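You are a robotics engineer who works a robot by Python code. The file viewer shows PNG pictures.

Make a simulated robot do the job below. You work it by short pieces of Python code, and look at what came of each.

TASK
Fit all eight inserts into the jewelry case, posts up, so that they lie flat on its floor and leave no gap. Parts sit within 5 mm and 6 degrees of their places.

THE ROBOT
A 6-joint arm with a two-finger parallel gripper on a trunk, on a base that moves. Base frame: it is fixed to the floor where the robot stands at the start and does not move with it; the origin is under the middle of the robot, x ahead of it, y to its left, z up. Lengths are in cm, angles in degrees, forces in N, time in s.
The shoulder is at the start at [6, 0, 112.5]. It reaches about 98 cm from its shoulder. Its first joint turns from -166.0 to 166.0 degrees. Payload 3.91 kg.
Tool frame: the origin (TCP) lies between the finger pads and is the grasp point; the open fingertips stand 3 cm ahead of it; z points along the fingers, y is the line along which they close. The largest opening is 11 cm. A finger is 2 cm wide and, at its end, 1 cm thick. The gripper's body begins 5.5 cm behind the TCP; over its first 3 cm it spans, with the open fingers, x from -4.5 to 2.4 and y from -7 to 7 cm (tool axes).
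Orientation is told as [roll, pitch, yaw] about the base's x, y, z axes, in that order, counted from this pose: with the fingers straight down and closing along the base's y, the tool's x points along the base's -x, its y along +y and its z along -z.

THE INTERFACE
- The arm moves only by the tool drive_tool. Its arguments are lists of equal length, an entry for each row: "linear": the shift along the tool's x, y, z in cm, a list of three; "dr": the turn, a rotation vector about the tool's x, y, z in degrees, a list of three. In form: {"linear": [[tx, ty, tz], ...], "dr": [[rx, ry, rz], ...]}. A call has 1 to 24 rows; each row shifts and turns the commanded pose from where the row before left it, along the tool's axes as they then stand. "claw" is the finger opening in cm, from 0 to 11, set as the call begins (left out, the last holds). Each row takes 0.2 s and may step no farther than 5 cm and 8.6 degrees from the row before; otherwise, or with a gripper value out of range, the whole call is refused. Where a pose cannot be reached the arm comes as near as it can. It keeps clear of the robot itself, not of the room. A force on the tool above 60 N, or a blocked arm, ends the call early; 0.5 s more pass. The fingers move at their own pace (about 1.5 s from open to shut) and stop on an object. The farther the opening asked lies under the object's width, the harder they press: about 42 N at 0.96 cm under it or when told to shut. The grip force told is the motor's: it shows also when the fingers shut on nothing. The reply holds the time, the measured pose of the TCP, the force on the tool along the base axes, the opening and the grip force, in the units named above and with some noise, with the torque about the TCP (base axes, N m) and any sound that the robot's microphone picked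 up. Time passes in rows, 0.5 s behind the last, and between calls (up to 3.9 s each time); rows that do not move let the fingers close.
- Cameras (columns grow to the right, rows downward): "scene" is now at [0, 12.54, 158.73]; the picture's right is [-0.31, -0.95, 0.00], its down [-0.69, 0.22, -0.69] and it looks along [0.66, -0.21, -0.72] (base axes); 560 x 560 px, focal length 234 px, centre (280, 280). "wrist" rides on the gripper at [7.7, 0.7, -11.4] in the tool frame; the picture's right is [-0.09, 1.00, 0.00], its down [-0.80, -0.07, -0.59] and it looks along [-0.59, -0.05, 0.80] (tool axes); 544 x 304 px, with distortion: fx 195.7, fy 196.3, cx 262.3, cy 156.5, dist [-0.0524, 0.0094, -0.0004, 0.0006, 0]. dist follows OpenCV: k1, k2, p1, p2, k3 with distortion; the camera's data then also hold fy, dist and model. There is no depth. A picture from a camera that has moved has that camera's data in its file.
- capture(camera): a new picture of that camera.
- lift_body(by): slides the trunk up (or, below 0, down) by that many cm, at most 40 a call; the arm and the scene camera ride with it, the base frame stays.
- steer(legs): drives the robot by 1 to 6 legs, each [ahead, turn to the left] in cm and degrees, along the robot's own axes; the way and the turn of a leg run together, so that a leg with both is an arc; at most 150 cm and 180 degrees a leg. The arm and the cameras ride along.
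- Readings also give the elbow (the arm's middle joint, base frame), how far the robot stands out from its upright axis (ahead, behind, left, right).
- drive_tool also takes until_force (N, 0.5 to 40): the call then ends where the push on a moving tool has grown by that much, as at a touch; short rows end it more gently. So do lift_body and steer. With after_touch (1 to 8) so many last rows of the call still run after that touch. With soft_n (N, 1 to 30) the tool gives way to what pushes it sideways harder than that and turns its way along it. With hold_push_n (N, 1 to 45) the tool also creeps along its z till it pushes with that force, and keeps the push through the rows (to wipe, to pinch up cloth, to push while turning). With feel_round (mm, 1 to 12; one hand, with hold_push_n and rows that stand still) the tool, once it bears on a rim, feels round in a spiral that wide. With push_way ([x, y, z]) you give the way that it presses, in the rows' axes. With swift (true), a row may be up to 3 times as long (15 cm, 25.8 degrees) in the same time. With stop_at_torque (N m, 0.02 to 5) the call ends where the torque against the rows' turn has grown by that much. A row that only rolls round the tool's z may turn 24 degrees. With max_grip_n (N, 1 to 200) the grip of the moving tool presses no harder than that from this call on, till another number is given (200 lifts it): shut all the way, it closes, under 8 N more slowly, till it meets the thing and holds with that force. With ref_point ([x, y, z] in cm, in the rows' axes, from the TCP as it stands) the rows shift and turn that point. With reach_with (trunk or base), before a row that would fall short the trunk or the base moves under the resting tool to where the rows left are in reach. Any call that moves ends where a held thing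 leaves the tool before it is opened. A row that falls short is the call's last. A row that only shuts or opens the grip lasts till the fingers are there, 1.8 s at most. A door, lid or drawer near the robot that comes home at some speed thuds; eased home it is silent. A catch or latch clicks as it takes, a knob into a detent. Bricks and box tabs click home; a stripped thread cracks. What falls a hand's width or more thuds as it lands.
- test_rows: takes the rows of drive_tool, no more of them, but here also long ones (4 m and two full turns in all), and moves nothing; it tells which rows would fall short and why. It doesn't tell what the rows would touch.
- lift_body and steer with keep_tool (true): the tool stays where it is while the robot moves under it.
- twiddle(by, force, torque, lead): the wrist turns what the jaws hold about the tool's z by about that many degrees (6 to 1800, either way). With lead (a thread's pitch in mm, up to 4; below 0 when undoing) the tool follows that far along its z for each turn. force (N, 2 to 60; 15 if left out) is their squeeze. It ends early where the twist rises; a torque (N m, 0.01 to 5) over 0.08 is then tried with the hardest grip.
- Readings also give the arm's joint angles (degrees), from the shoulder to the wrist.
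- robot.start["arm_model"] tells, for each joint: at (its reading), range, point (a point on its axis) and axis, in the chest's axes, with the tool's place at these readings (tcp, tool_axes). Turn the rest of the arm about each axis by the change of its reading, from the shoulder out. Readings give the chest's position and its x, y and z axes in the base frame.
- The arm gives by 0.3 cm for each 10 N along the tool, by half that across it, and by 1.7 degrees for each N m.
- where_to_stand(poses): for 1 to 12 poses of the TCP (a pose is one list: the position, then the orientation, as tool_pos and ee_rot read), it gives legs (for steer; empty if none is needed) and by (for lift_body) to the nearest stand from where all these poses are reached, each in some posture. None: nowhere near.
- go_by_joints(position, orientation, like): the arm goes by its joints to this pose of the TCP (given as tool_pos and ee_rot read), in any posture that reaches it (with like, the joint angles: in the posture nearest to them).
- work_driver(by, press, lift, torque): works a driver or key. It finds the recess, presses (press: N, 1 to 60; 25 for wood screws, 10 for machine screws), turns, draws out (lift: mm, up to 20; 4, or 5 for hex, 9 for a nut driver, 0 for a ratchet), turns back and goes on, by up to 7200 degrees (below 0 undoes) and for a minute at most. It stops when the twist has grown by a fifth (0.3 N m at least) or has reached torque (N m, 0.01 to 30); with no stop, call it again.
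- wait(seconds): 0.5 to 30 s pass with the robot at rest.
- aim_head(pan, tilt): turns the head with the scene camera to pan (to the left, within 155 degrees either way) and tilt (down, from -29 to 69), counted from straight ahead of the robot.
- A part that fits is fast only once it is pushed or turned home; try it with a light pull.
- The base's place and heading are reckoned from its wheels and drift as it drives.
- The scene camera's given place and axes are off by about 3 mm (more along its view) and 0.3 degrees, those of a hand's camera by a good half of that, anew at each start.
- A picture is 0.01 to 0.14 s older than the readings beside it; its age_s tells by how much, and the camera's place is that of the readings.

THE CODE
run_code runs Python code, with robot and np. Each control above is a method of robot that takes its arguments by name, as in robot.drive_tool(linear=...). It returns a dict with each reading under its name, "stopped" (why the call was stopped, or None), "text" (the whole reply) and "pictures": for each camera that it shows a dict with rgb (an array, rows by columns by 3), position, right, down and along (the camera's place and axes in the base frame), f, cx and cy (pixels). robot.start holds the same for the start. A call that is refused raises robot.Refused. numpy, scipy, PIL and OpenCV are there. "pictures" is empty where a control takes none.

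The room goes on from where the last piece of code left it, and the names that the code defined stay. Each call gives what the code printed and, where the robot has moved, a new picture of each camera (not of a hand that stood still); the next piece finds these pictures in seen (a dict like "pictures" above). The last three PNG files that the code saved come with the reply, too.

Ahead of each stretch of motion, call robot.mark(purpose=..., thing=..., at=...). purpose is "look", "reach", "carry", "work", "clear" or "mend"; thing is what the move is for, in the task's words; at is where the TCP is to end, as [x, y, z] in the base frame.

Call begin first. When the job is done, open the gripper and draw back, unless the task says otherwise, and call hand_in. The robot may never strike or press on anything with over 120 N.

Request:
begin()

```text
The code runs in /workdir/runs/start0.
time_s: 0.0
tool_pos: [23.74, -40.29, 111.3]
ee_rot: [0.0, 0.1, 0.0]
ft_force: [-0.2, -0.4, -0.6]
moment: [0.01, 0.01, -0.02]
gripper_width: 10.97
grip_force: 0.1
joint angles: [66.2, 11.9, 0.0, 114.7, 0.0, 53.4, -66.1]
elbow: [10.68, -10.94, 151.21]
trunk travel left (down, up): [-55.0, 6.0]
robot x, y, heading: [-0.14, -0.12, 0.1]
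stands out: [29.0, 26.0, 26.3, 47.2]
chest position: [0.01, -0.03, 112.47]
chest axes: [[1.0, 0.0, 0.0], [0.0, 1.0, 0.0], [0.0, 0.0, 1.0]]
head pan, tilt: [-17.9, 46.2]
at 0 s; pictures: scene, wrist
```

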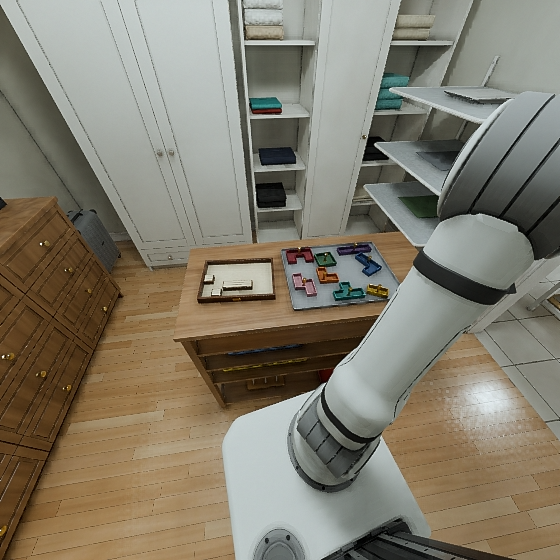

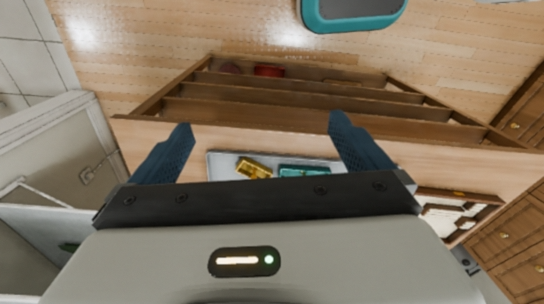

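```python
from PIL import Image
import cv2
s=robot.start
for k,v in s.items():
    if k not in('pictures','text'): print(k,v)
for c,p in s['pictures'].items():
    print(c,{k:v for k,v in p.items() if k!='rgb'})
im=s['pictures']['scene']['rgb']
Image.fromarray(im[225:325,180:410]).resize((1610,700),Image.BICUBIC).save('a.png')
```

```text
stopped None
time_s 0.0
tool_pos [23.74, -40.29, 111.3]
ee_rot [0.0, 0.1, 0.0]
ft_force [-0.2, -0.4, -0.6]
moment [0.01, 0.01, -0.02]
gripper_width 10.97
grip_force 0.1
joint angles [66.2, 11.9, 0.0, 114.7, 0.0, 53.4, -66.1]
elbow [10.68, -10.94, 151.21]
trunk travel left (down, up) [-55.0, 6.0]
robot x, y, heading [-0.14, -0.12, 0.1]
stands out [29.0, 26.0, 26.3, 47.2]
chest position [0.01, -0.03, 112.47]
chest axes [[1.0, 0.0, 0.0], [0.0, 1.0, 0.0], [0.0, 0.0, 1.0]]
head pan, tilt [-17.9, 46.2]
arm_model {'at': [66.15, 11.91, 0.0, 114.67, -0.01, 53.42, -66.15], 'range': [[-164.0, 164.0], [-84.0, 118.0], [0.0, 0.0], [2.0, 147.0], [-164.0, 164.0], [-115.0, 115.0], [-172.0, 172.0]], 'point': [[6.0, 0.0, -15.98], [6.0, 0.0, 0.02], [7.0, -2.26, 11.76], [10.83, -10.93, 38.38], [15.58, -21.68, 34.35], [23.75, -40.16, 19.36], [23.75, -40.16, 12.36]], 'axis': [[0.0, 0.0, -1.0], [0.9146, 0.4043, 0.0], [0.0, 0.0, 0.0], [0.9146, 0.4043, 0.0], [0.3247, -0.7345, -0.5959], [0.9146, 0.4044, -0.0001], [-0.0001, -0.0001, -1.0]], 'slides': [False, False, False, False, False, False, False], 'tcp': [23.75, -40.17, -1.14], 'tool_axes': [[-1.0, 0.0, 0.0001], [0.0, 1.0, -0.0001], [-0.0001, -0.0001, -1.0]]}
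scene {'position': array([  0.  ,  12.54, 158.73]), 'right': array([-0.3068, -0.9518,  0.    ]), 'down': array([-0.6871,  0.2215, -0.692 ]), 'along': array([ 0.6586, -0.2123, -0.7219]), 'f': 233.6, 'cx': 280.0, 'cy': 280.0, 'age_s': 0.036}
wrist {'position': array([ 15.92, -39.37, 122.74]), 'right': array([8.680e-02, 9.962e-01, 4.000e-04]), 'down': array([ 0.8003, -0.07  ,  0.5954]), 'along': array([ 0.5932, -0.0513, -0.8035]), 'f': 195.7, 'cx': 262.3, 'cy': 156.5, 'fy': 196.3, 'dist': array([-0.0524,  0.0094, -0.0004,  0.0006,  0.    ]), 'model': 'radial', 'age_s': 0.034}
at 0 s; pictures: a.png
```

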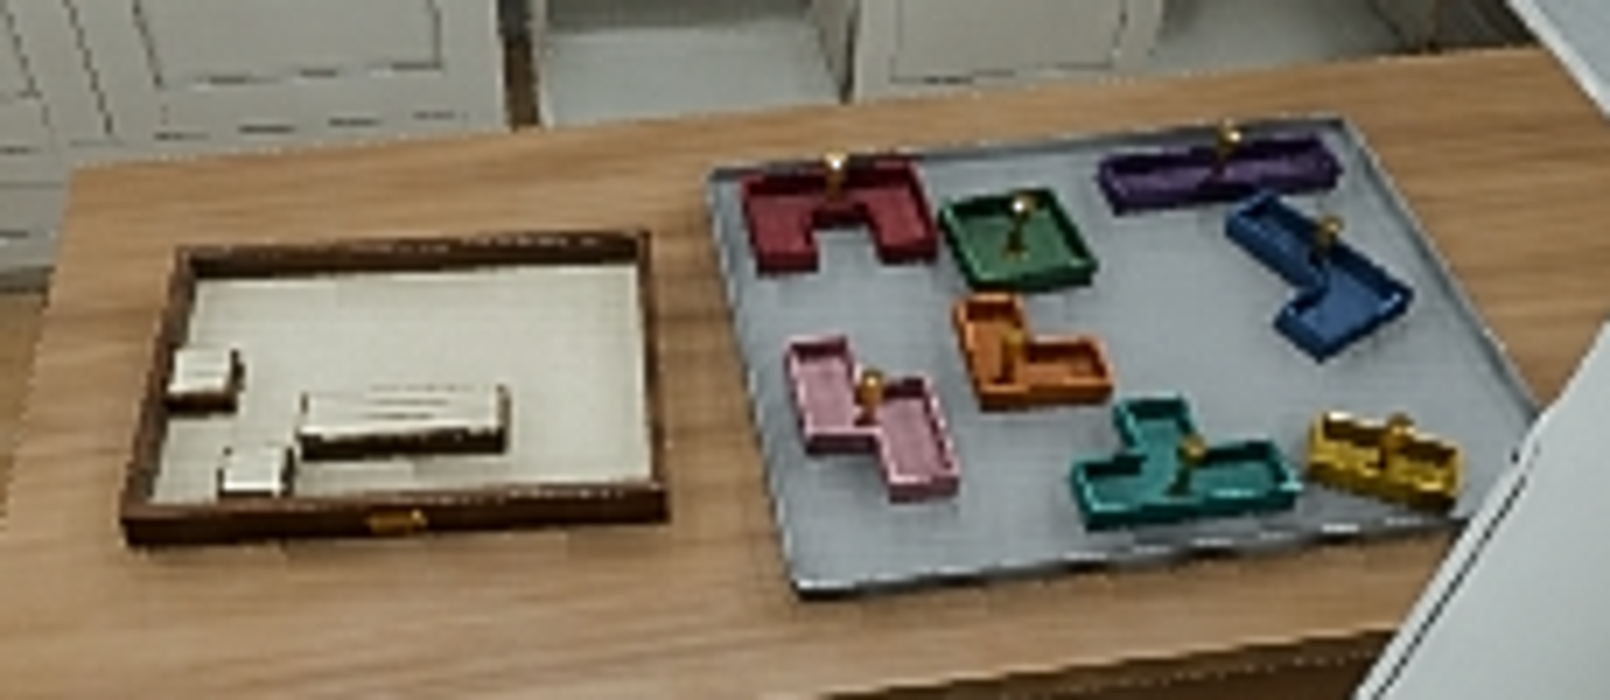

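```python
from scipy.spatial.transform import Rotation as Rot
def grab(cam,n=8):
    ps=[robot.capture(camera=cam)['pictures'][cam] for _ in range(n)]
    p=dict(ps[-1]); p['rgb']=np.mean([q['rgb'].astype(float) for q in ps],0)
    for k in('position','right','down','along'): p[k]=np.mean([q[k] for q in ps],0)
    return p
def RM(p):
    R=np.array([p['right'],p['down'],p['along']]); U,_,V=np.linalg.svd(R); return U@V
def KM(p): return np.array([[p['f'],0,p['cx']],[0,p.get('fy',p['f']),p['cy']],[0,0,1.]])
def proj(p,X):
    X=np.asarray(X,float); sh=X.shape[:-1]
    Y=(X.reshape(-1,3)-p['position'])@RM(p).T
    x=Y[:,0]/Y[:,2]; y=Y[:,1]/Y[:,2]
    if 'dist' in p:
        k1,k2,p1,p2,k3=p['dist']; r2=x*x+y*y; f=1+k1*r2+k2*r2**2+k3*r2**3
        x,y=x*f+2*p1*x*y+p2*(r2+2*x*x), y*f+p1*(r2+2*y*y)+2*p2*x*y
    return np.stack([p['f']*x+p['cx'],p.get('fy',p['f'])*y+p['cy']],-1).reshape(sh+(2,))
def ray(p,uv):
    uv=np.array(uv,float).reshape(-1,1,2)
    n=cv2.undistortPointsIter(uv,KM(p),np.array(p.get('dist',np.zeros(5)),float),None,None,(3,50,1e-9)).reshape(-1,2)
    d=np.c_[n,np.ones(len(n))]@RM(p); return d/np.linalg.norm(d,axis=1,keepdims=True)
def onz(p,uv,z):
    d=ray(p,uv); return p['position']+d*((z-p['position'][2])/d[:,2])[:,None]
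def tri(obs):
    A=np.zeros((3,3));b=np.zeros(3)
    for p,uv in obs:
        d=ray(p,uv)[0];M=np.eye(3)-np.outer(d,d);A+=M;b+=M@p['position']
    X=np.linalg.solve(A,b); return X,[np.round(proj(p,X)-uv,2) for p,uv in obs]
def crop(p,x0,y0,x1,y1,k,name,gam=1.0,grid=10):
    im=np.clip(p['rgb'][y0:y1,x0:x1],0,255).astype(np.float32)
    im=255*(im/255)**gam
    im=np.clip(cv2.resize(im,None,fx=k,fy=k,interpolation=cv2.INTER_CUBIC),0,255).astype(np.uint8).copy()
    for x in range((x0+grid-1)//grid*grid,x1,grid):
        u=int((x-x0+.5)*k); cv2.line(im,(u,0),(u,8),(255,0,0),1); cv2.putText(im,str(x),(u-12,20),0,.4,(255,0,0),1)
    for y in range((y0+grid-1)//grid*grid,y1,grid):
        v=int((y-y0+.5)*k); cv2.line(im,(0,v),(8,v),(255,0,0),1); cv2.putText(im,str(y),(10,v+4),0,.4,(255,0,0),1)
    if name: Image.fromarray(im).save(name)
    return im
S0=grab('scene',12);W0=grab('wrist',12)
crop(S0,165,235,295,345,10,'a.png',.8)
crop(S0,275,232,405,322,11,'b.png',.8)
crop(W0,190,100,544,260,4,'c.png',.8,20);
```

```text
at 0 s; pictures: a.png, b.png, c.png
```

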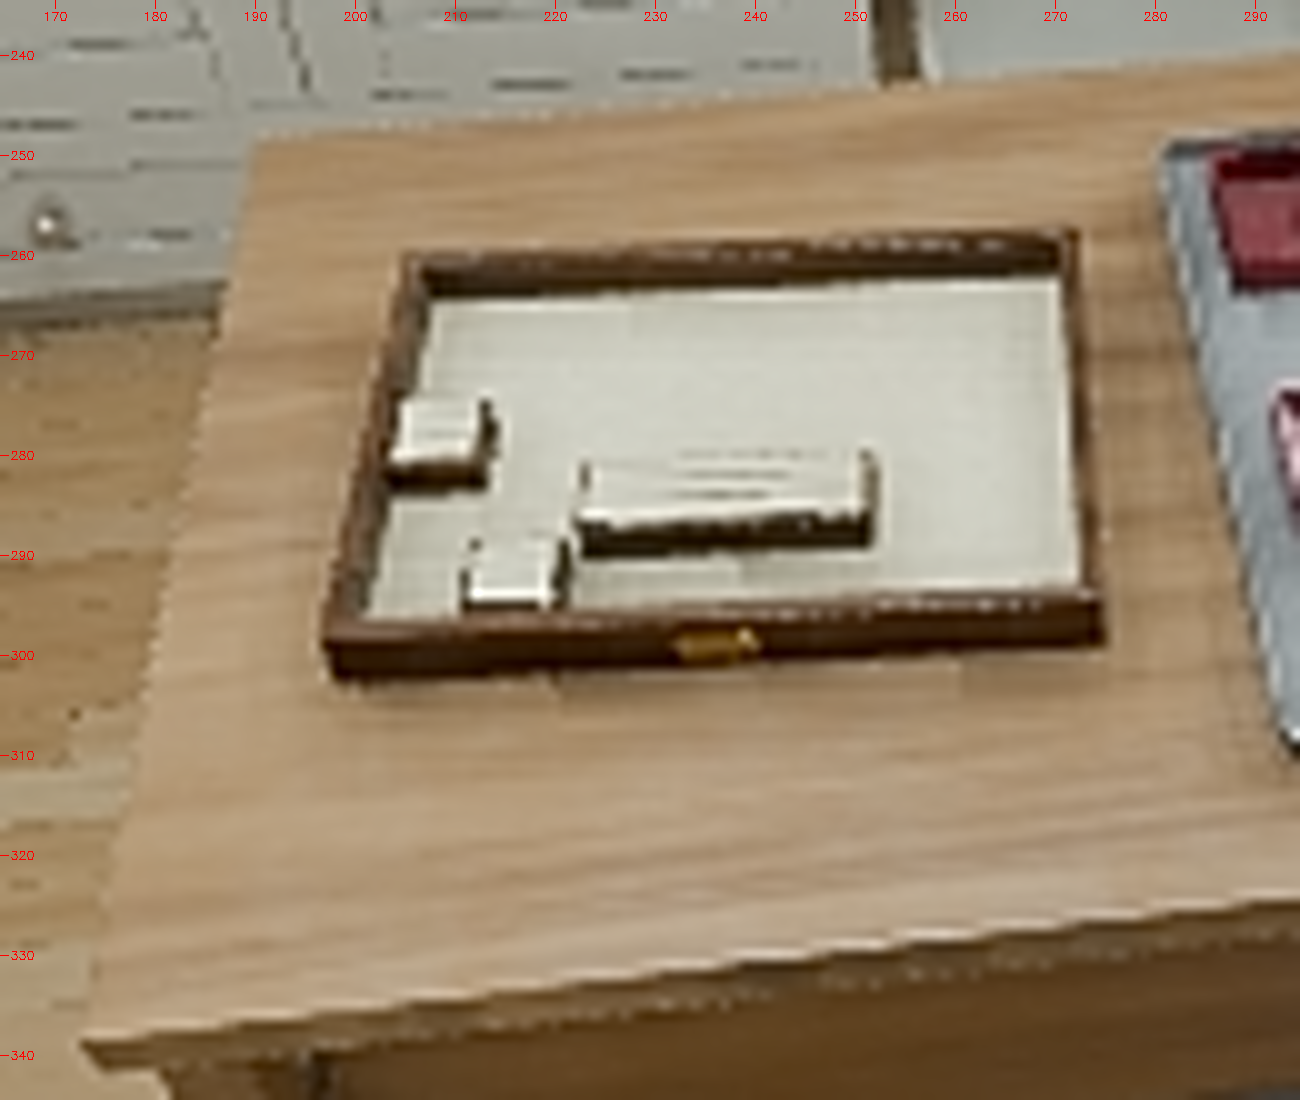

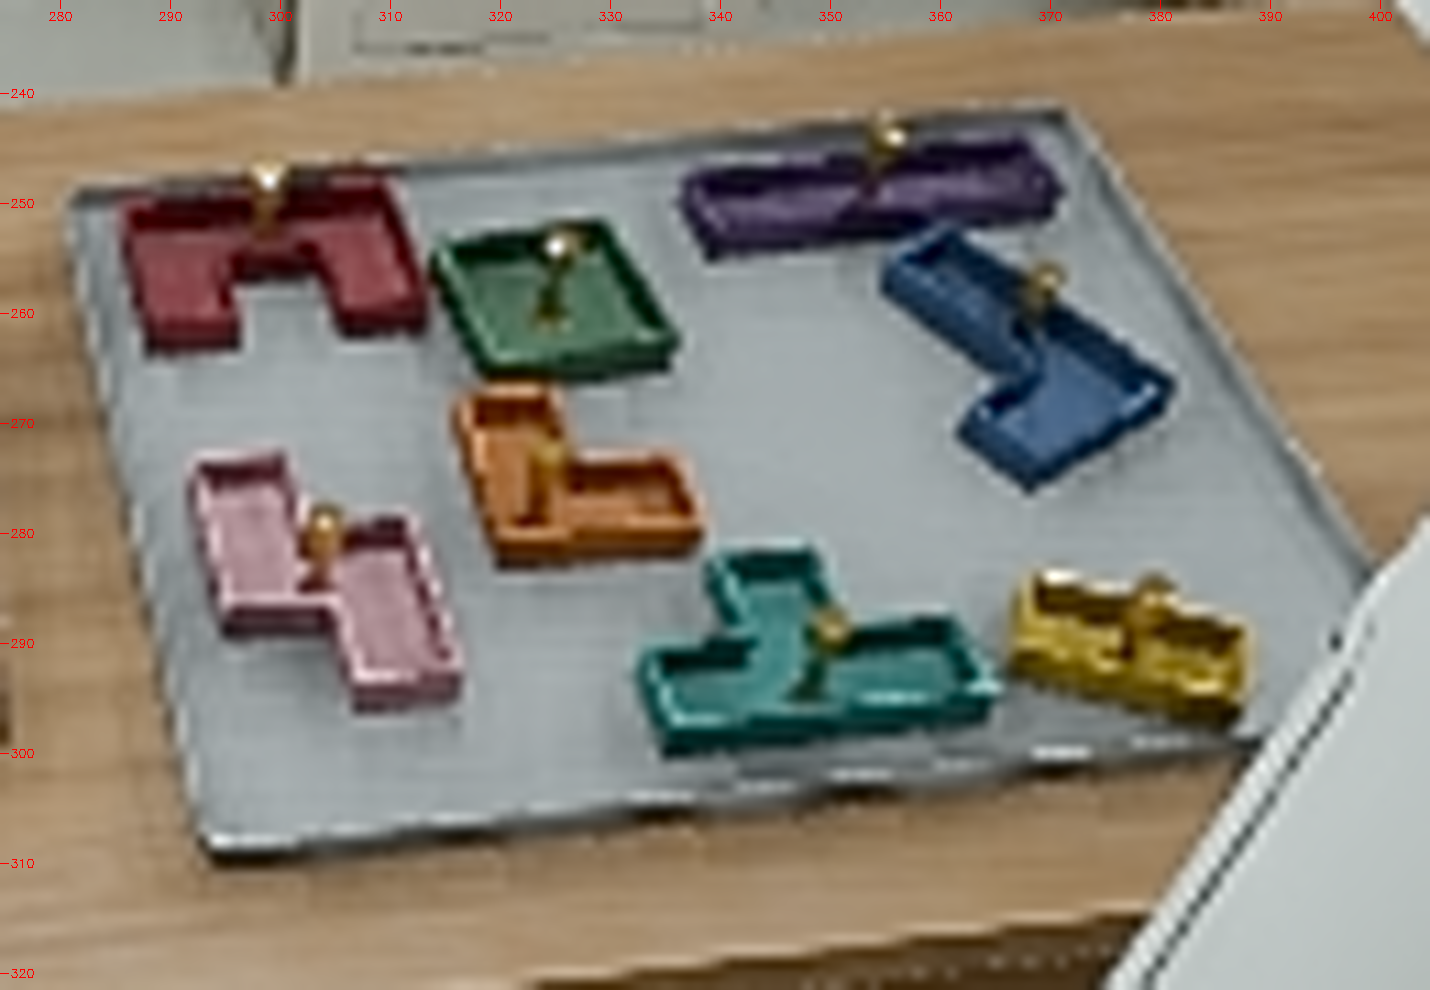

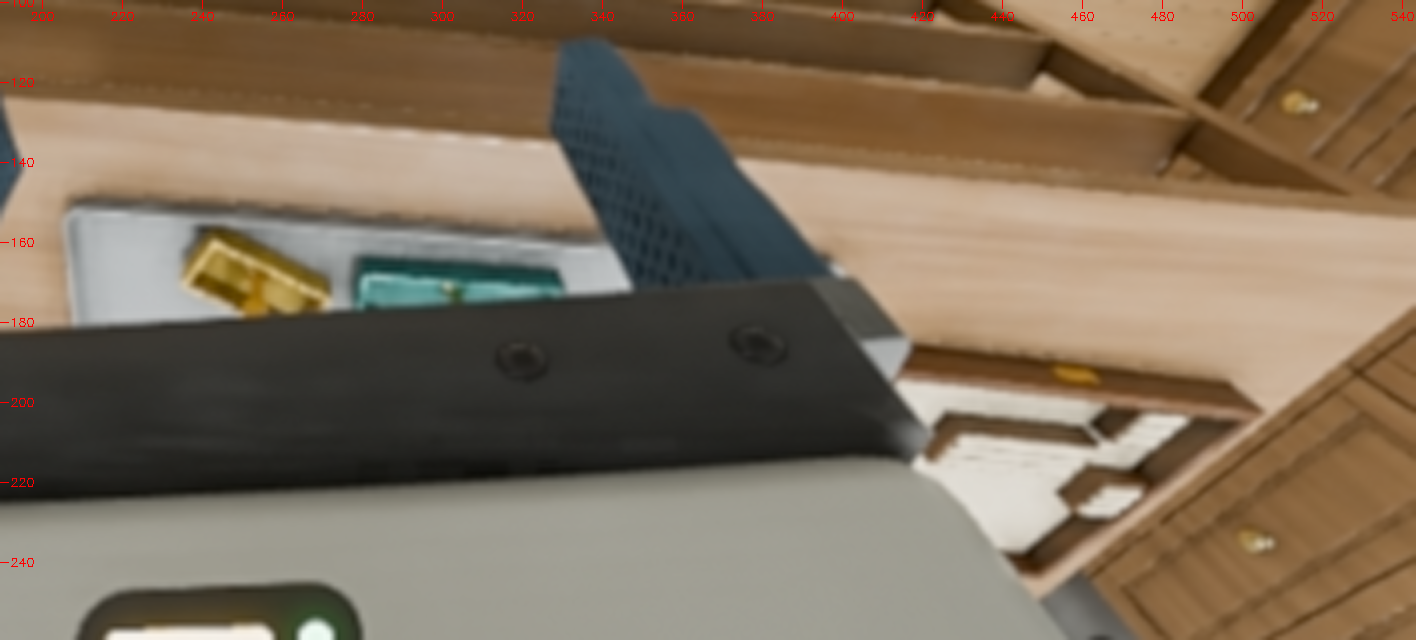

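```python
for n,a,b in [('case top',(196.7,298),(505,202)),('case bot',(198,302.5),(497,194.5)),('clasp',(236.2,299),(458.5,193)),('tealL',(335,300.3),(329,166.5)),('tealR',(364,297.3),(279,163.5)),('yel',(386.5,297.5),(241,156))]:
    print(n,*tri([(S0,a),(W0,b)]))
def ortho(p,z,x0,x1,y0,y1,k,name=None,gam=.8,step=5):
    # up=+x, left=+y
    xs=x1-(np.arange(int((x1-x0)*k))+.5)/k; ys=y1-(np.arange(int((y1-y0)*k))+.5)/k
    X,Y=np.meshgrid(xs,ys,indexing='ij'); uv=proj(p,np.stack([X,Y,np.full_like(X,z)],-1)).astype(np.float32)
    im=cv2.remap((255*(np.clip(p['rgb'],0,255)/255)**gam).astype(np.float32),uv[...,0],uv[...,1],cv2.INTER_CUBIC)
    im=np.clip(im,0,255).astype(np.uint8).copy()
    for x in np.arange(np.ceil(x0/step)*step,x1,step):
        v=int((x1-x)*k); cv2.line(im,(0,v),(10,v),(255,0,0),1); cv2.putText(im,'%g'%x,(12,v+4),0,.4,(255,0,0),1)
    for y in np.arange(np.ceil(y0/step)*step,y1,step):
        u=int((y1-y)*k); cv2.line(im,(u,0),(u,10),(255,0,0),1); cv2.putText(im,'%g'%y,(u-10,22),0,.4,(255,0,0),1)
    if name: Image.fromarray(im).save(name)
    return im
```

```text
case top [63.57843025 25.55727784 88.97162036] [array([0.02, 1.51]), array([-0.11,  2.04])]
case bot [63.4708845  25.72797318 86.31379621] [array([0.04, 1.61]), array([-0.13,  2.14])]
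clasp [59.68537025 11.196895   87.62632694] [array([0.04, 1.29]), array([-0.14,  1.81])]
tealL [ 48.05984629 -25.80782047  86.27396691] [array([0.18, 1.57]), array([-0.22,  2.53])]
tealR [ 46.36282286 -37.96805172  85.71665013] [array([0.15, 1.3 ]), array([-0.21,  2.14])]
yel [ 43.79003514 -46.98346939  85.13380049] [array([0.21, 1.4 ]), array([-0.2 ,  2.36])]
at 0 s; pictures: none, as the robot has not moved
```

```python
def fix(p):
    p=dict(p); p['cx']-=.5; p['cy']-=.5; return p
S0f=fix(S0);W0f=fix(W0)
ortho(S0f,88,35,95,-60,35,16,'a.png');
print(onz(S0f,[(173,338.8),(190,248.5)],86))
print(onz(S0f,[(196.7,298),(274.8,294.3),(272.3,257.3),(205,260)],88.7))
print(onz(S0f,[(293,308.5),(281,249),(371,241)],87))
```

```text
[[ 50.56809125  35.05374401  86.        ]
 [100.11741348  26.73367527  86.        ]]
[[64.2809243  25.39698558 88.7       ]
 [56.81548706 -3.84082205 88.7       ]
 [78.27169828 -9.23416969 88.7       ]
 [85.81198937 20.2112015  88.7       ]]
[[ 49.33321588  -8.7537371   87.        ]
 [ 84.76783168 -15.55070737  87.        ]
 [ 76.90069993 -60.81185252  87.        ]]
at 0 s; pictures: a.png
```

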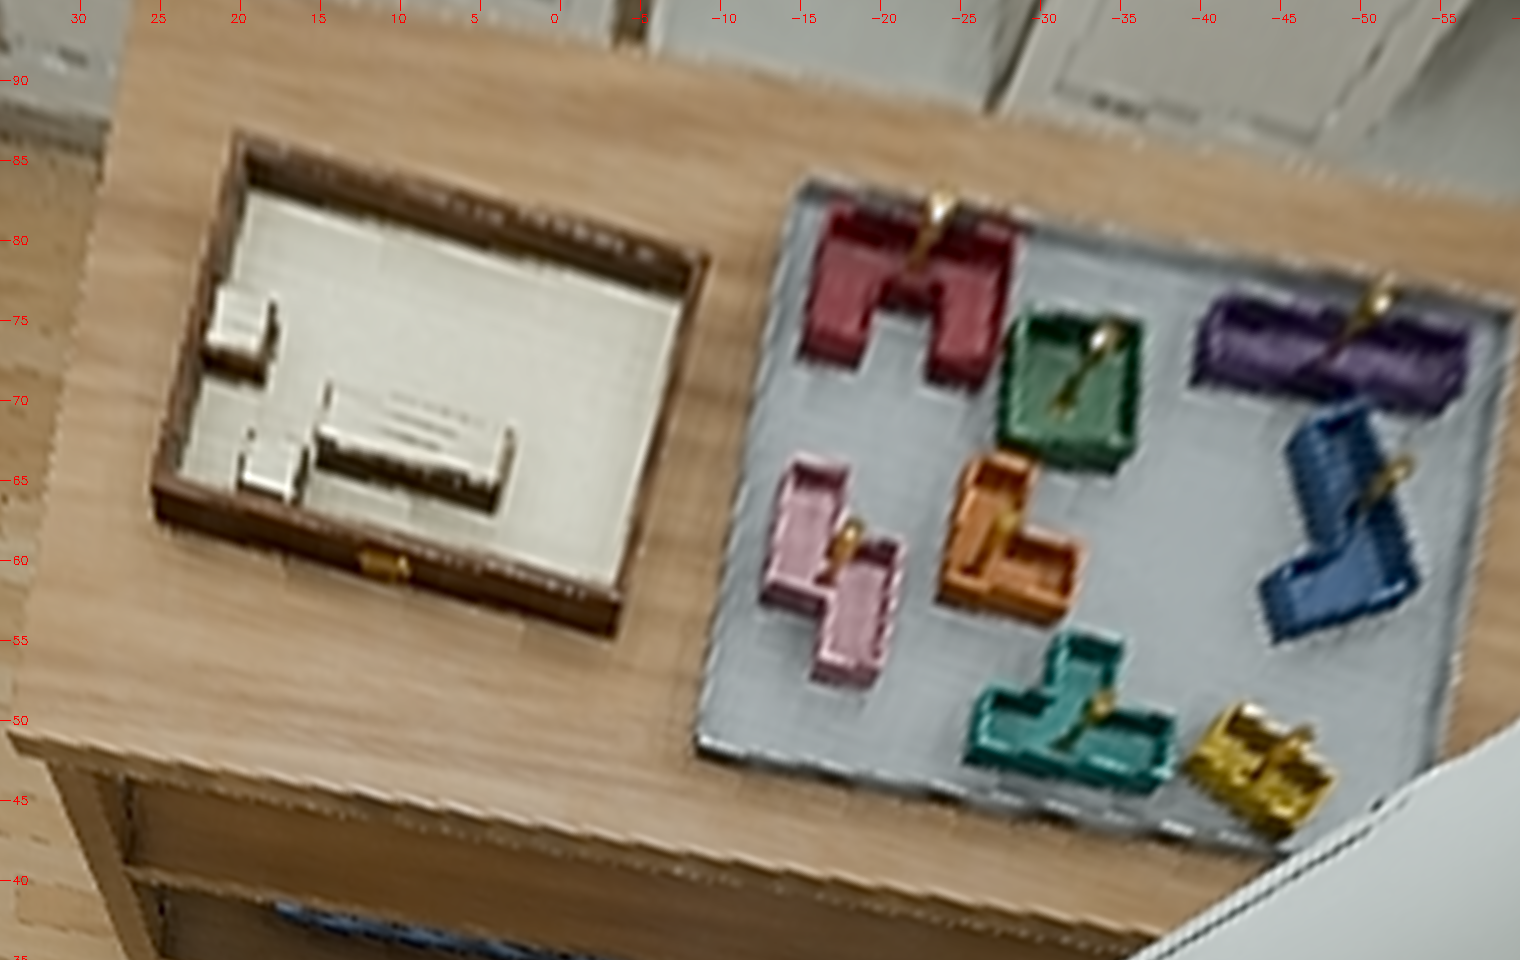

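```python
# cells (col -> right, row -> far), as they lie on the tray
SH={'red':[(0,0),(0,1),(1,1),(2,1),(2,0)],'green':[(0,0),(0,1),(1,0),(1,1)],'purple':[(0,0),(1,0),(2,0),(3,0)],
'blue':[(0,0),(1,0),(1,1),(1,2)],'pink':[(0,1),(0,2),(1,0),(1,1)],'orange':[(0,0),(0,1),(1,0)],'teal':[(0,0),(1,0),(2,0),(1,1)],'yellow':[(0,0),(1,0)]}
blocked={(1,0),(0,2),(2,1),(3,1),(4,1)}
free={(c,r) for c in range(7) for r in range(5)}-blocked
def rots(c):
    out=[];seen_=set()
    for k in range(4):
        m=(min(a for a,b in c),min(b for a,b in c)); n=frozenset((a-m[0],b-m[1]) for a,b in c)
        if n not in seen_: seen_.add(n); out.append((k,n))
        c=[(-b,a) for a,b in c]
    return out
sols=[]
def rec(fr,left,cur):
    if not left: sols.append(dict(cur)); return
    t=min(fr)
    for n in left:
        for k,c in rots(SH[n]):
            a=min(c); cc={(x-a[0]+t[0],y-a[1]+t[1]) for x,y in c}
            if cc<=fr: rec(fr-cc,[m for m in left if m!=n],cur+[(n,(k,cc))])
rec(free,list(SH),[])
L={'red':'U','green':'O','purple':'I','blue':'J','pink':'S','orange':'V','teal':'T','yellow':'d'}
print(len(sols))
for s_ in sols:
    g={c:L[n] for n,(k,cc) in s_.items() for c in cc}
    print({n:k*90 for n,(k,cc) in s_.items()})
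    for r in range(4,-1,-1): print(' '.join(g.get((c,r),'#') for c in range(7)))
print(robot.where_to_stand(poses=[[73,-48,92,0,0,-10],[73,-48,102,0,0,-10],[81,15,92,0,0,-10],[81,15,102,0,0,-10],[46,-43,92,0,0,-10],[78,-22,102,0,0,-10]]))
crop(S0,340,60,560,300,4,'a.png',.9,20);crop(W0,0,0,544,304,2.5,'b.png',.9,20);
```

```text
1
{'orange': 270, 'red': 0, 'blue': 270, 'purple': 0, 'green': 0, 'pink': 90, 'teal': 90, 'yellow': 0}
U U U O O d d
U J U O O S S
# J J J S S T
V V # # # T T
V # I I I I T
{'stopped': None, 'text': 'legs: [[0.0, -45.0], [10.61, 0.0], [0.0, 45.0]]\nby: 0.0', 'legs': [[0.0, -45.0], [10.61, 0.0], [0.0, 45.0]], 'by': 0.0, 'pictures': {}}
at 0 s; pictures: scene, wrist, a.png, b.png
```

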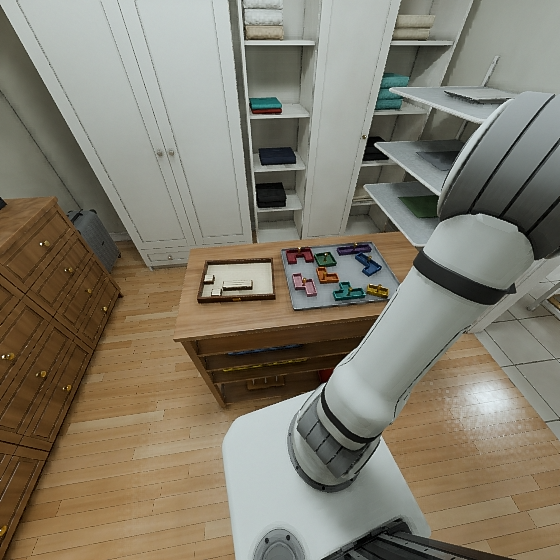

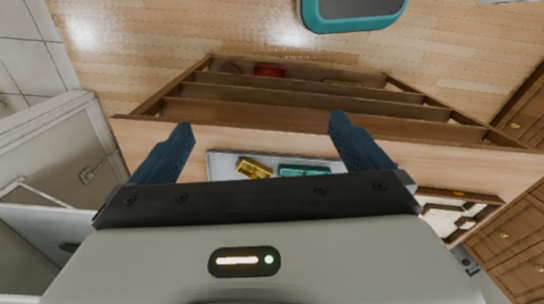

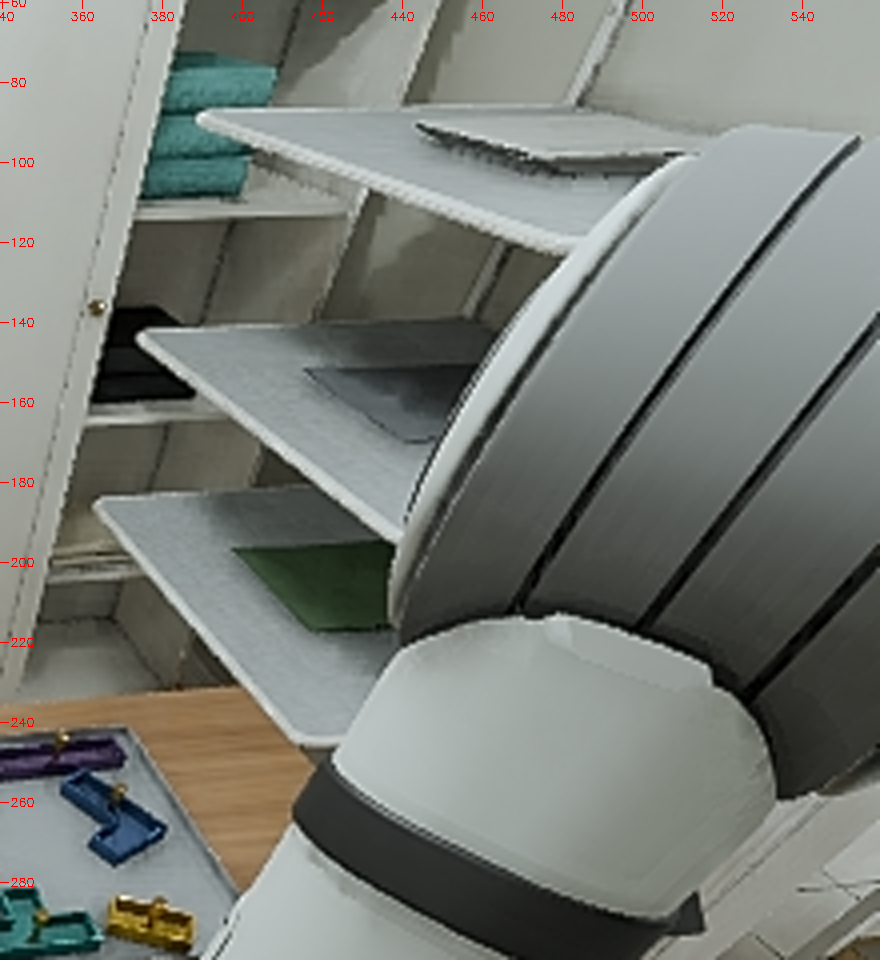

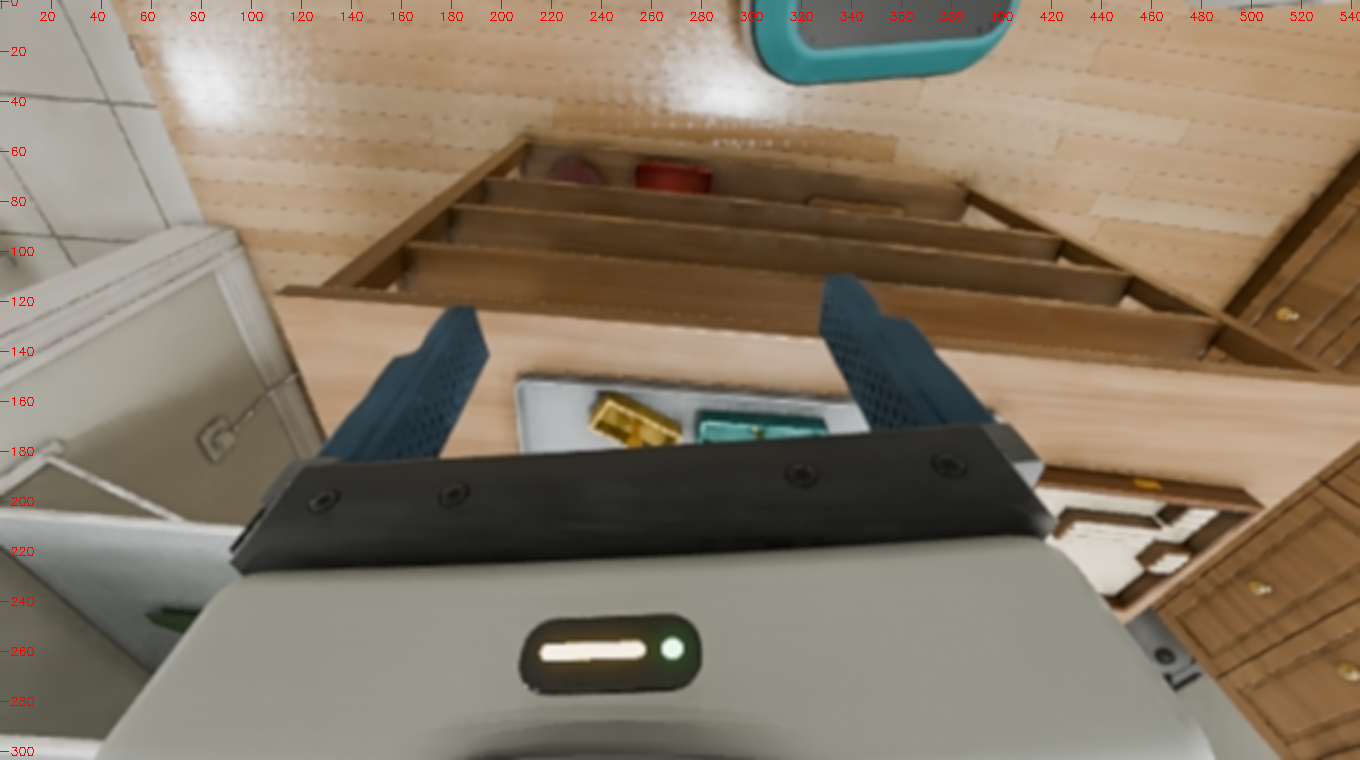

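```python
d=ray(W0f,[(0,203),(95,209)]); n=np.cross(d[0],d[1]); r=ray(S0f,(413,245))[0]
t=n@(W0f['position']-S0f['position'])/(n@r); P=S0f['position']+t*r; print(P)
print(onz(S0f,[(363,185),(413,245),(440,181)],P[2]))
print(tri([(S0f,(418,217)),(W0f,(58,245))]))
print(onz(W0f,[(112,116)],86), onz(W0f,[(209,54),(385,74)],0))
am=robot.start['arm_model']
def fk(q,chest=None):
    T=np.eye(4); pts=[]
    for i in range(7):
        a=np.array(am['axis'][i],float); p=np.array(am['point'][i],float)
        pts.append(T[:3,:3]@p+T[:3,3])
        if np.linalg.norm(a)<.5: continue
        R=Rot.from_rotvec(a/np.linalg.norm(a)*np.radians(q[i]-am['at'][i])).as_matrix()
        M=np.eye(4);M[:3,:3]=R;M[:3,3]=p-R@p;T=T@M
    return T[:3,:3]@am['tcp']+T[:3,3],T[:3,:3]@np.array(am['tool_axes']).T,pts
print(fk(am['at'])[0])
```

```text
[  96.57430008 -117.75584794   56.38222964]
[[ 191.48446191 -136.15205449   56.38222964]
 [  96.57430008 -117.75584794   56.38222964]
 [ 175.49496463 -215.80018749   56.38222964]]
(array([ 46.0841843 , -62.5087375 , 112.18549917]), [array([29.03, 15.48]), array([65.49, 43.25])])
[[ 30.01410704 -71.98220841  86.        ]] [[ 3.19709551e+01 -7.09873471e+01  0.00000000e+00]
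 [ 5.13855105e+01  3.28524517e+01 -1.42108547e-14]]
[ 23.75 -40.17  -1.14]
at 0 s; pictures: none, as the robot has not moved
```

```python
ps=[robot.capture(camera='wrist') for _ in range(6)]
print(np.array([p['pictures']['wrist']['position'] for p in ps])); print(ps[0].keys())
robot.mark(purpose='reach',thing='inserts on the tray',at=[26,-44.5,111.3])
r=robot.steer(legs=[[10,-10]]); print(r['text'])
```

```text
[[ 15.92 -39.37 122.74]
 [ 15.92 -39.37 122.74]
 [ 15.92 -39.37 122.74]
 [ 15.92 -39.37 122.74]
 [ 15.92 -39.37 122.74]
 [ 15.92 -39.37 122.74]]
dict_keys(['stopped', 'text', 'taken', 'pictures'])
time_s: 1.6
tool_pos: [26.7, -44.0, 111.27]
ee_rot: [0.0, 0.0, -9.6]
ft_force: [-0.5, -0.4, -0.4]
moment: [0.01, -0.02, 0.02]
gripper_width: 10.97
grip_force: 0.0
joint angles: [66.1, 11.9, 0.0, 114.7, 0.0, 53.4, -66.1]
elbow: [18.71, -12.75, 150.96]
trunk travel left (down, up): [-55.0, 6.0]
robot x, y, heading: [10.13, -0.46, -9.5]
stands out: [29.1, 26.0, 26.3, 47.2]
chest position: [10.13, -0.31, 112.52]
chest axes: [[0.986, -0.1669, -0.0003], [0.1669, 0.986, 0.0001], [0.0003, -0.0001, 1.0]]
head pan, tilt: [-17.9, 46.2]
at 2 s; pictures: scene, wrist
```

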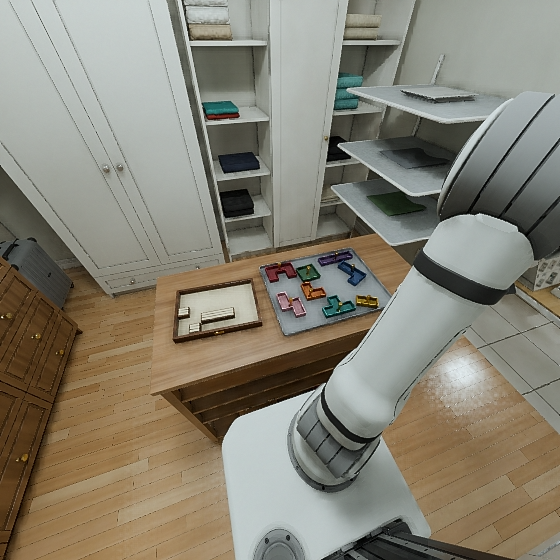

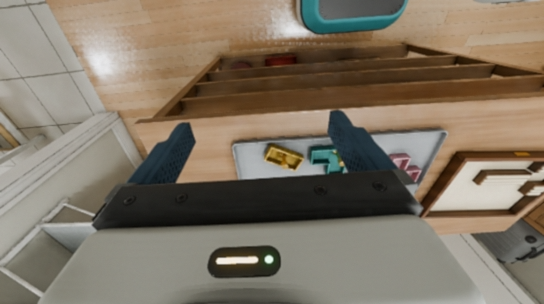

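```python
S1=fix(grab('scene',12));W1=fix(grab('wrist',12))
print(S1['position'],W1['position'])
print(tri([(S0f,(363,185)),(S1,(331,186))]),tri([(S0f,(413,245)),(S1,(390,245))]))
ortho(S1,88,35,95,-60,35,16,'a.png');
crop(S1,255,240,395,340,10,'b.png',.8);crop(W1,220,120,544,230,4.5,'c.png',.8,20);
```

```text
[ 12.19  11.98 158.73] [ 19.24 -41.93 122.76]
(array([ 148.8455678 , -103.16357862,   79.35760623]), [array([ 0.2 , -0.26]), array([-0.17,  0.27])]) (array([ 74.16452505, -87.60033928,  80.2288915 ]), [array([ 0.2 , -0.17]), array([-0.17,  0.18])])
at 2 s; pictures: a.png, b.png, c.png
```

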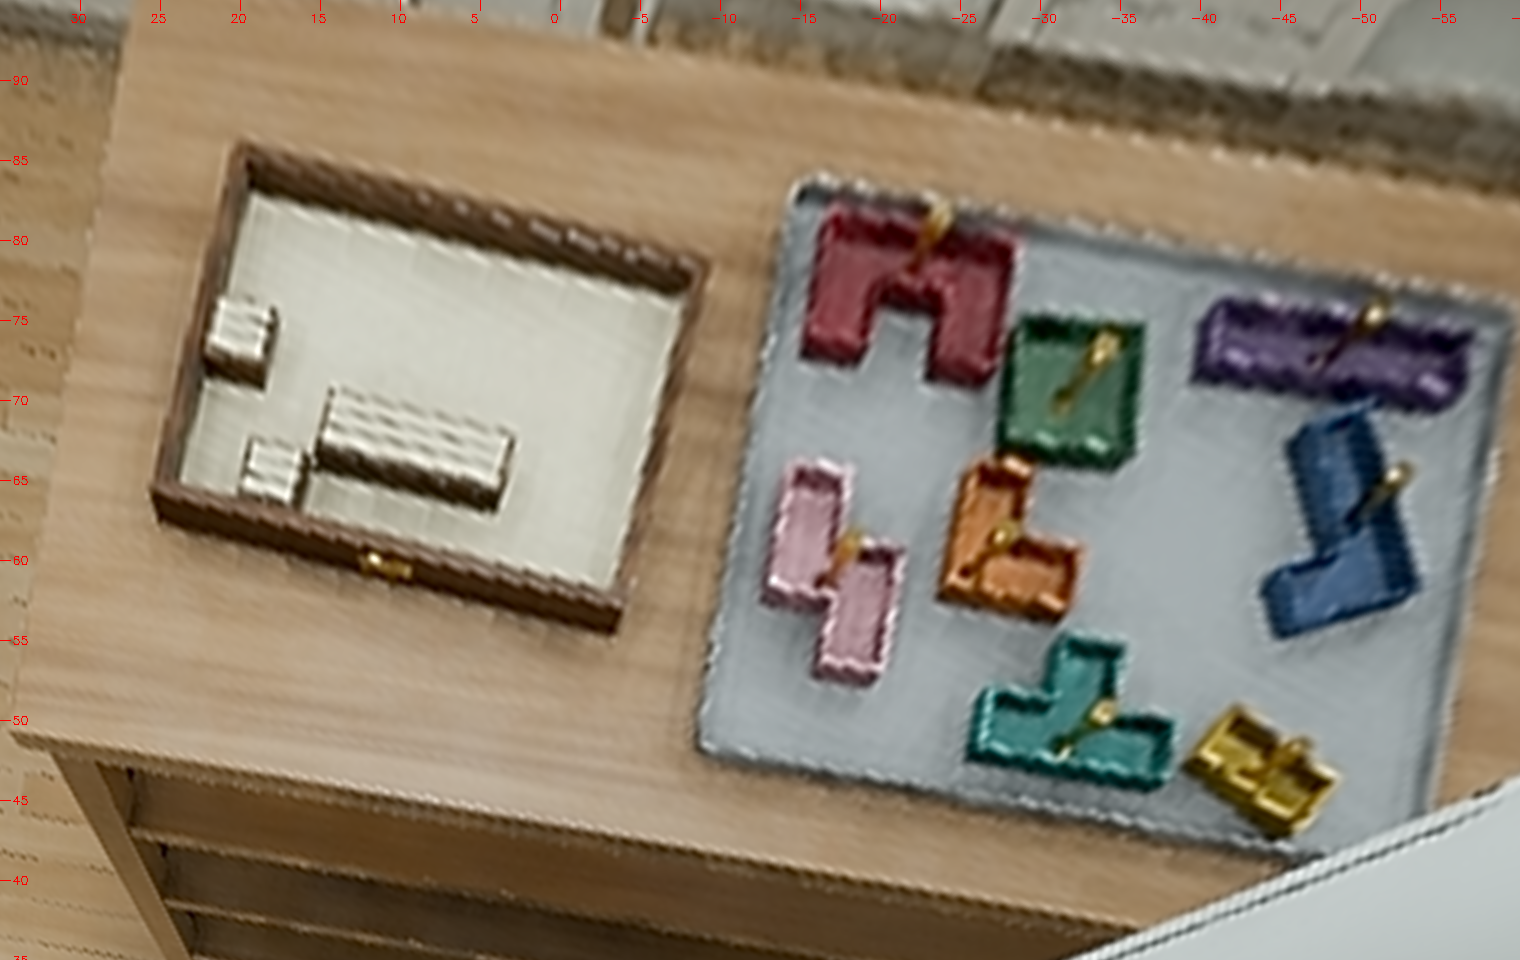

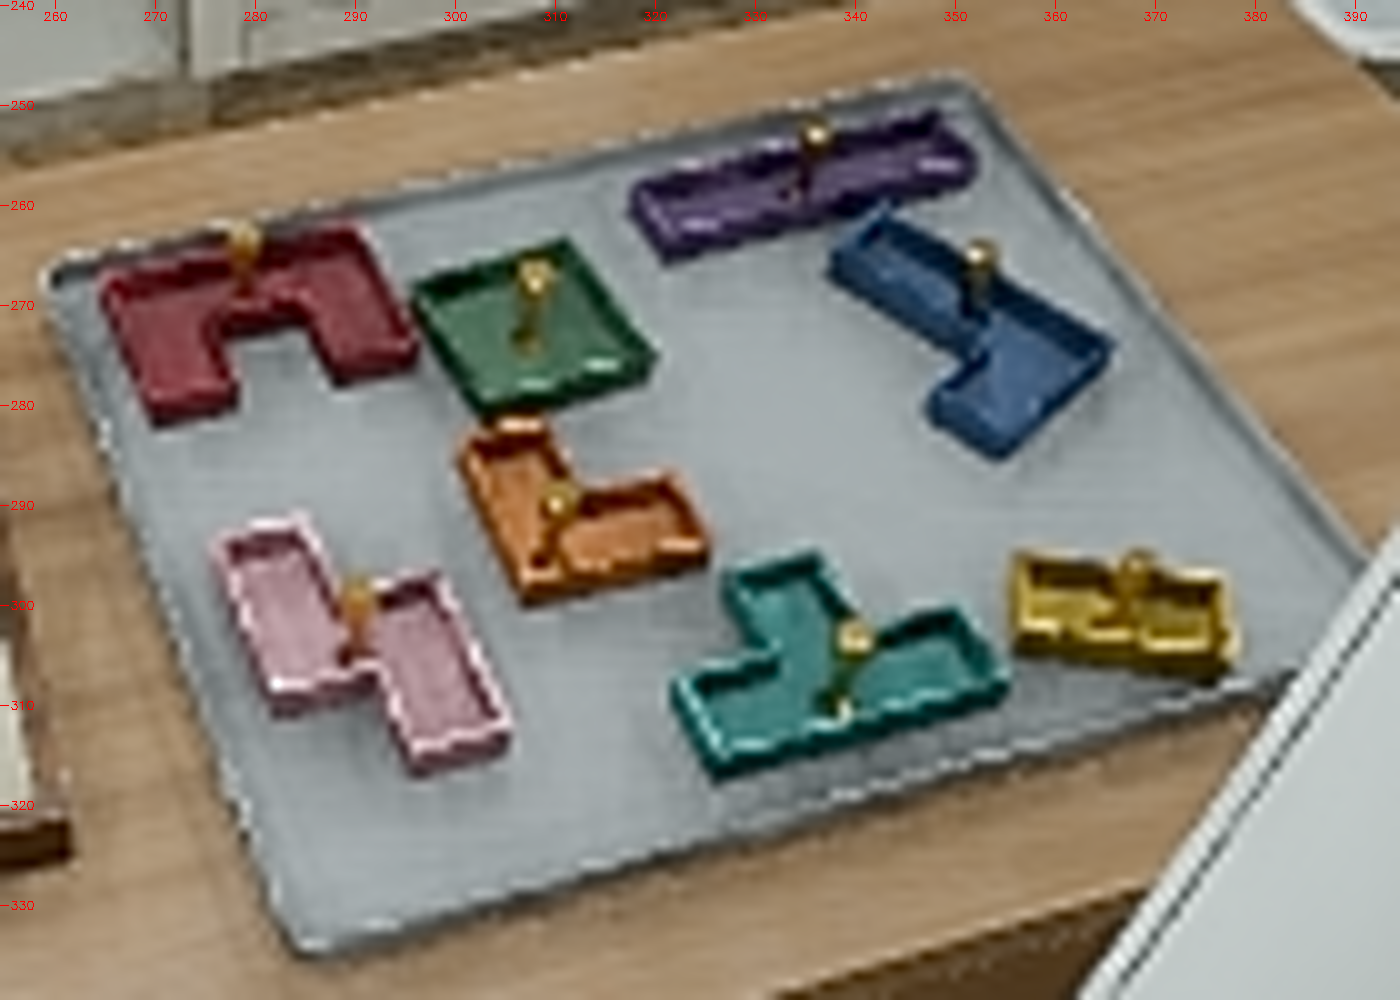

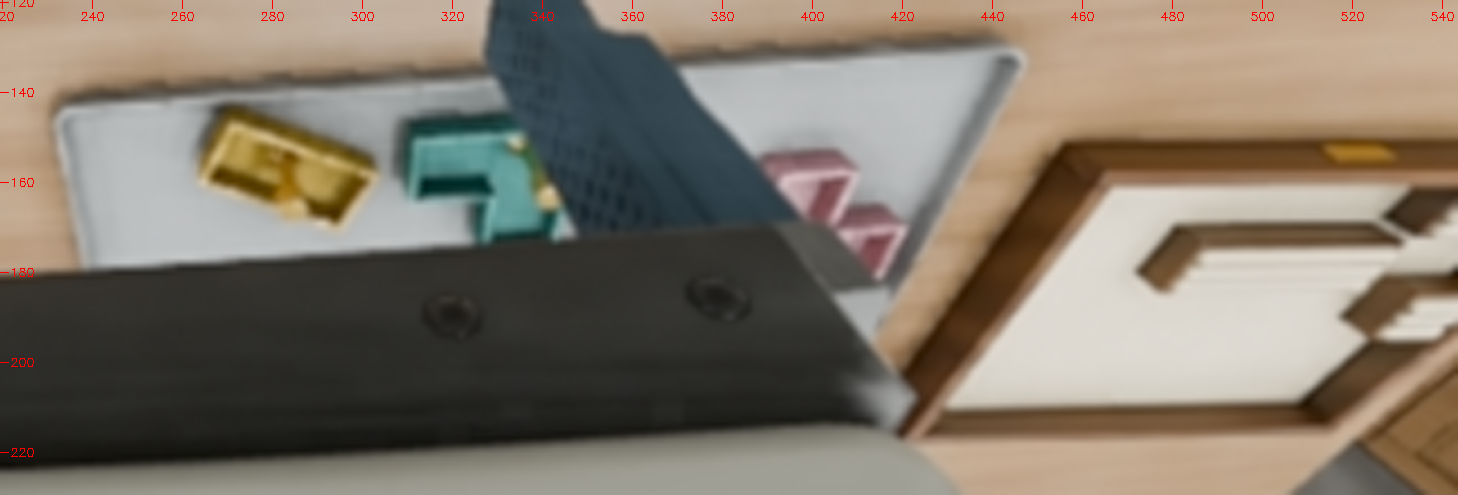

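```python
R0=np.diag([-1.,1,-1])
def Rof(e): return Rot.from_euler('xyz',e,degrees=True).as_matrix()@R0
def eof(R): return Rot.from_matrix(R@R0).as_euler('xyz',degrees=True)
last=r
def pose(r=None):
    r=r or last; return np.array(r['tool_pos'],float),np.array(r['ee_rot'],float)
def rows_of(P,E):
    lin=[];dr=[]
    for i in range(1,len(P)):
        Ra,Rb=Rof(E[i-1]),Rof(E[i])
        lin.append((Ra.T@(P[i]-P[i-1])).round(4).tolist()); dr.append(Rot.from_matrix(Ra.T@Rb).as_rotvec(degrees=True).round(4).tolist())
    return lin,dr
def plan(way,e1,vmax=4.2,wmax=7.8,rad=5,start=None,rot=(0,1),nmin=2):
    p0,e0=start or pose(); W=[p0]+[np.array(w,float) for w in way]; e1=np.array(e1,float)
    pts=[W[0]]
    for i in range(1,len(W)-1):
        a,b,c=W[i-1],W[i],W[i+1]; la,lc=np.linalg.norm(a-b),np.linalg.norm(c-b)
        ra=min(rad,la*(.5 if i>1 else .7)); rc=min(rad,lc*(.5 if i<len(W)-2 else .7))
        A=b+(a-b)/la*ra; C=b+(c-b)/lc*rc
        for t in np.linspace(0,1,15): pts.append((1-t)**2*A+2*t*(1-t)*b+t*t*C)
    pts.append(W[-1]); pts=np.array(pts); s=np.r_[0,np.cumsum(np.linalg.norm(np.diff(pts,axis=0),axis=1))]+np.arange(len(pts))*1e-9
    for n in range(nmin,60):
        t=(np.arange(n)+.5)/n; v=np.minimum(1,np.minimum(t,1-t)/.22+.12); u=np.r_[0,np.cumsum(v)]; u/=u[-1]
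        P=np.stack([np.interp(u*s[-1],s,pts[:,k]) for k in range(3)],1)
        w=np.clip((u-rot[0])/(rot[1]-rot[0]),0,1); E=e0+w[:,None]*(e1-e0)
        lin,dr=rows_of(P,E)
        if np.linalg.norm(lin,axis=1).max()<=vmax and np.linalg.norm(dr,axis=1).max()<=wmax: break
    return lin,dr,P,E
def show(r): print({k:r.get(k) for k in('stopped','time_s','tool_pos','ee_rot','ft_force','moment','gripper_width','grip_force','joint angles')}); 
def go(way,e1,claw=None,kw={},**a):
    global last
    lin,dr,P,E=plan(way,e1,**a)
    for i in range(0,len(lin),24):
        k=dict(kw); 
        if claw is not None: k['claw']=claw
        last=robot.drive_tool(linear=lin[i:i+24],dr=dr[i:i+24],**k)
        if last['stopped']: break
    show(last)
    ex=[l for l in last['text'].split('\n') if l.split(':')[0] not in last or 'sound' in l]
    if ex: print(ex)
    return last
lin,dr,P,E=plan([[60,-29,109]],[0,0,-10]); print(len(lin),robot.test_rows(linear=lin,dr=dr)['text'])
robot.mark(purpose='reach',thing='red U insert',at=[60,-29,109])
go([[60,-29,109]],[0,0,-10],claw=4.5)
W2=fix(grab('wrist',10));crop(W2,60,0,544,200,3.2,'a.png',.9,20);
```

```text
11 every row is in reach
{'stopped': None, 'time_s': 4.3, 'tool_pos': [60.17, -28.98, 109.08], 'ee_rot': [-0.1, 0.2, -9.6], 'ft_force': [-1.3, -0.1, 0.0], 'moment': [0.0, -0.02, 0.02], 'gripper_width': 4.54, 'grip_force': 0.2, 'joint angles': [22.2, 23.7, 0.0, 101.1, -0.2, 55.3, -22.1]}
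at 4 s; pictures: scene, wrist, a.png
```

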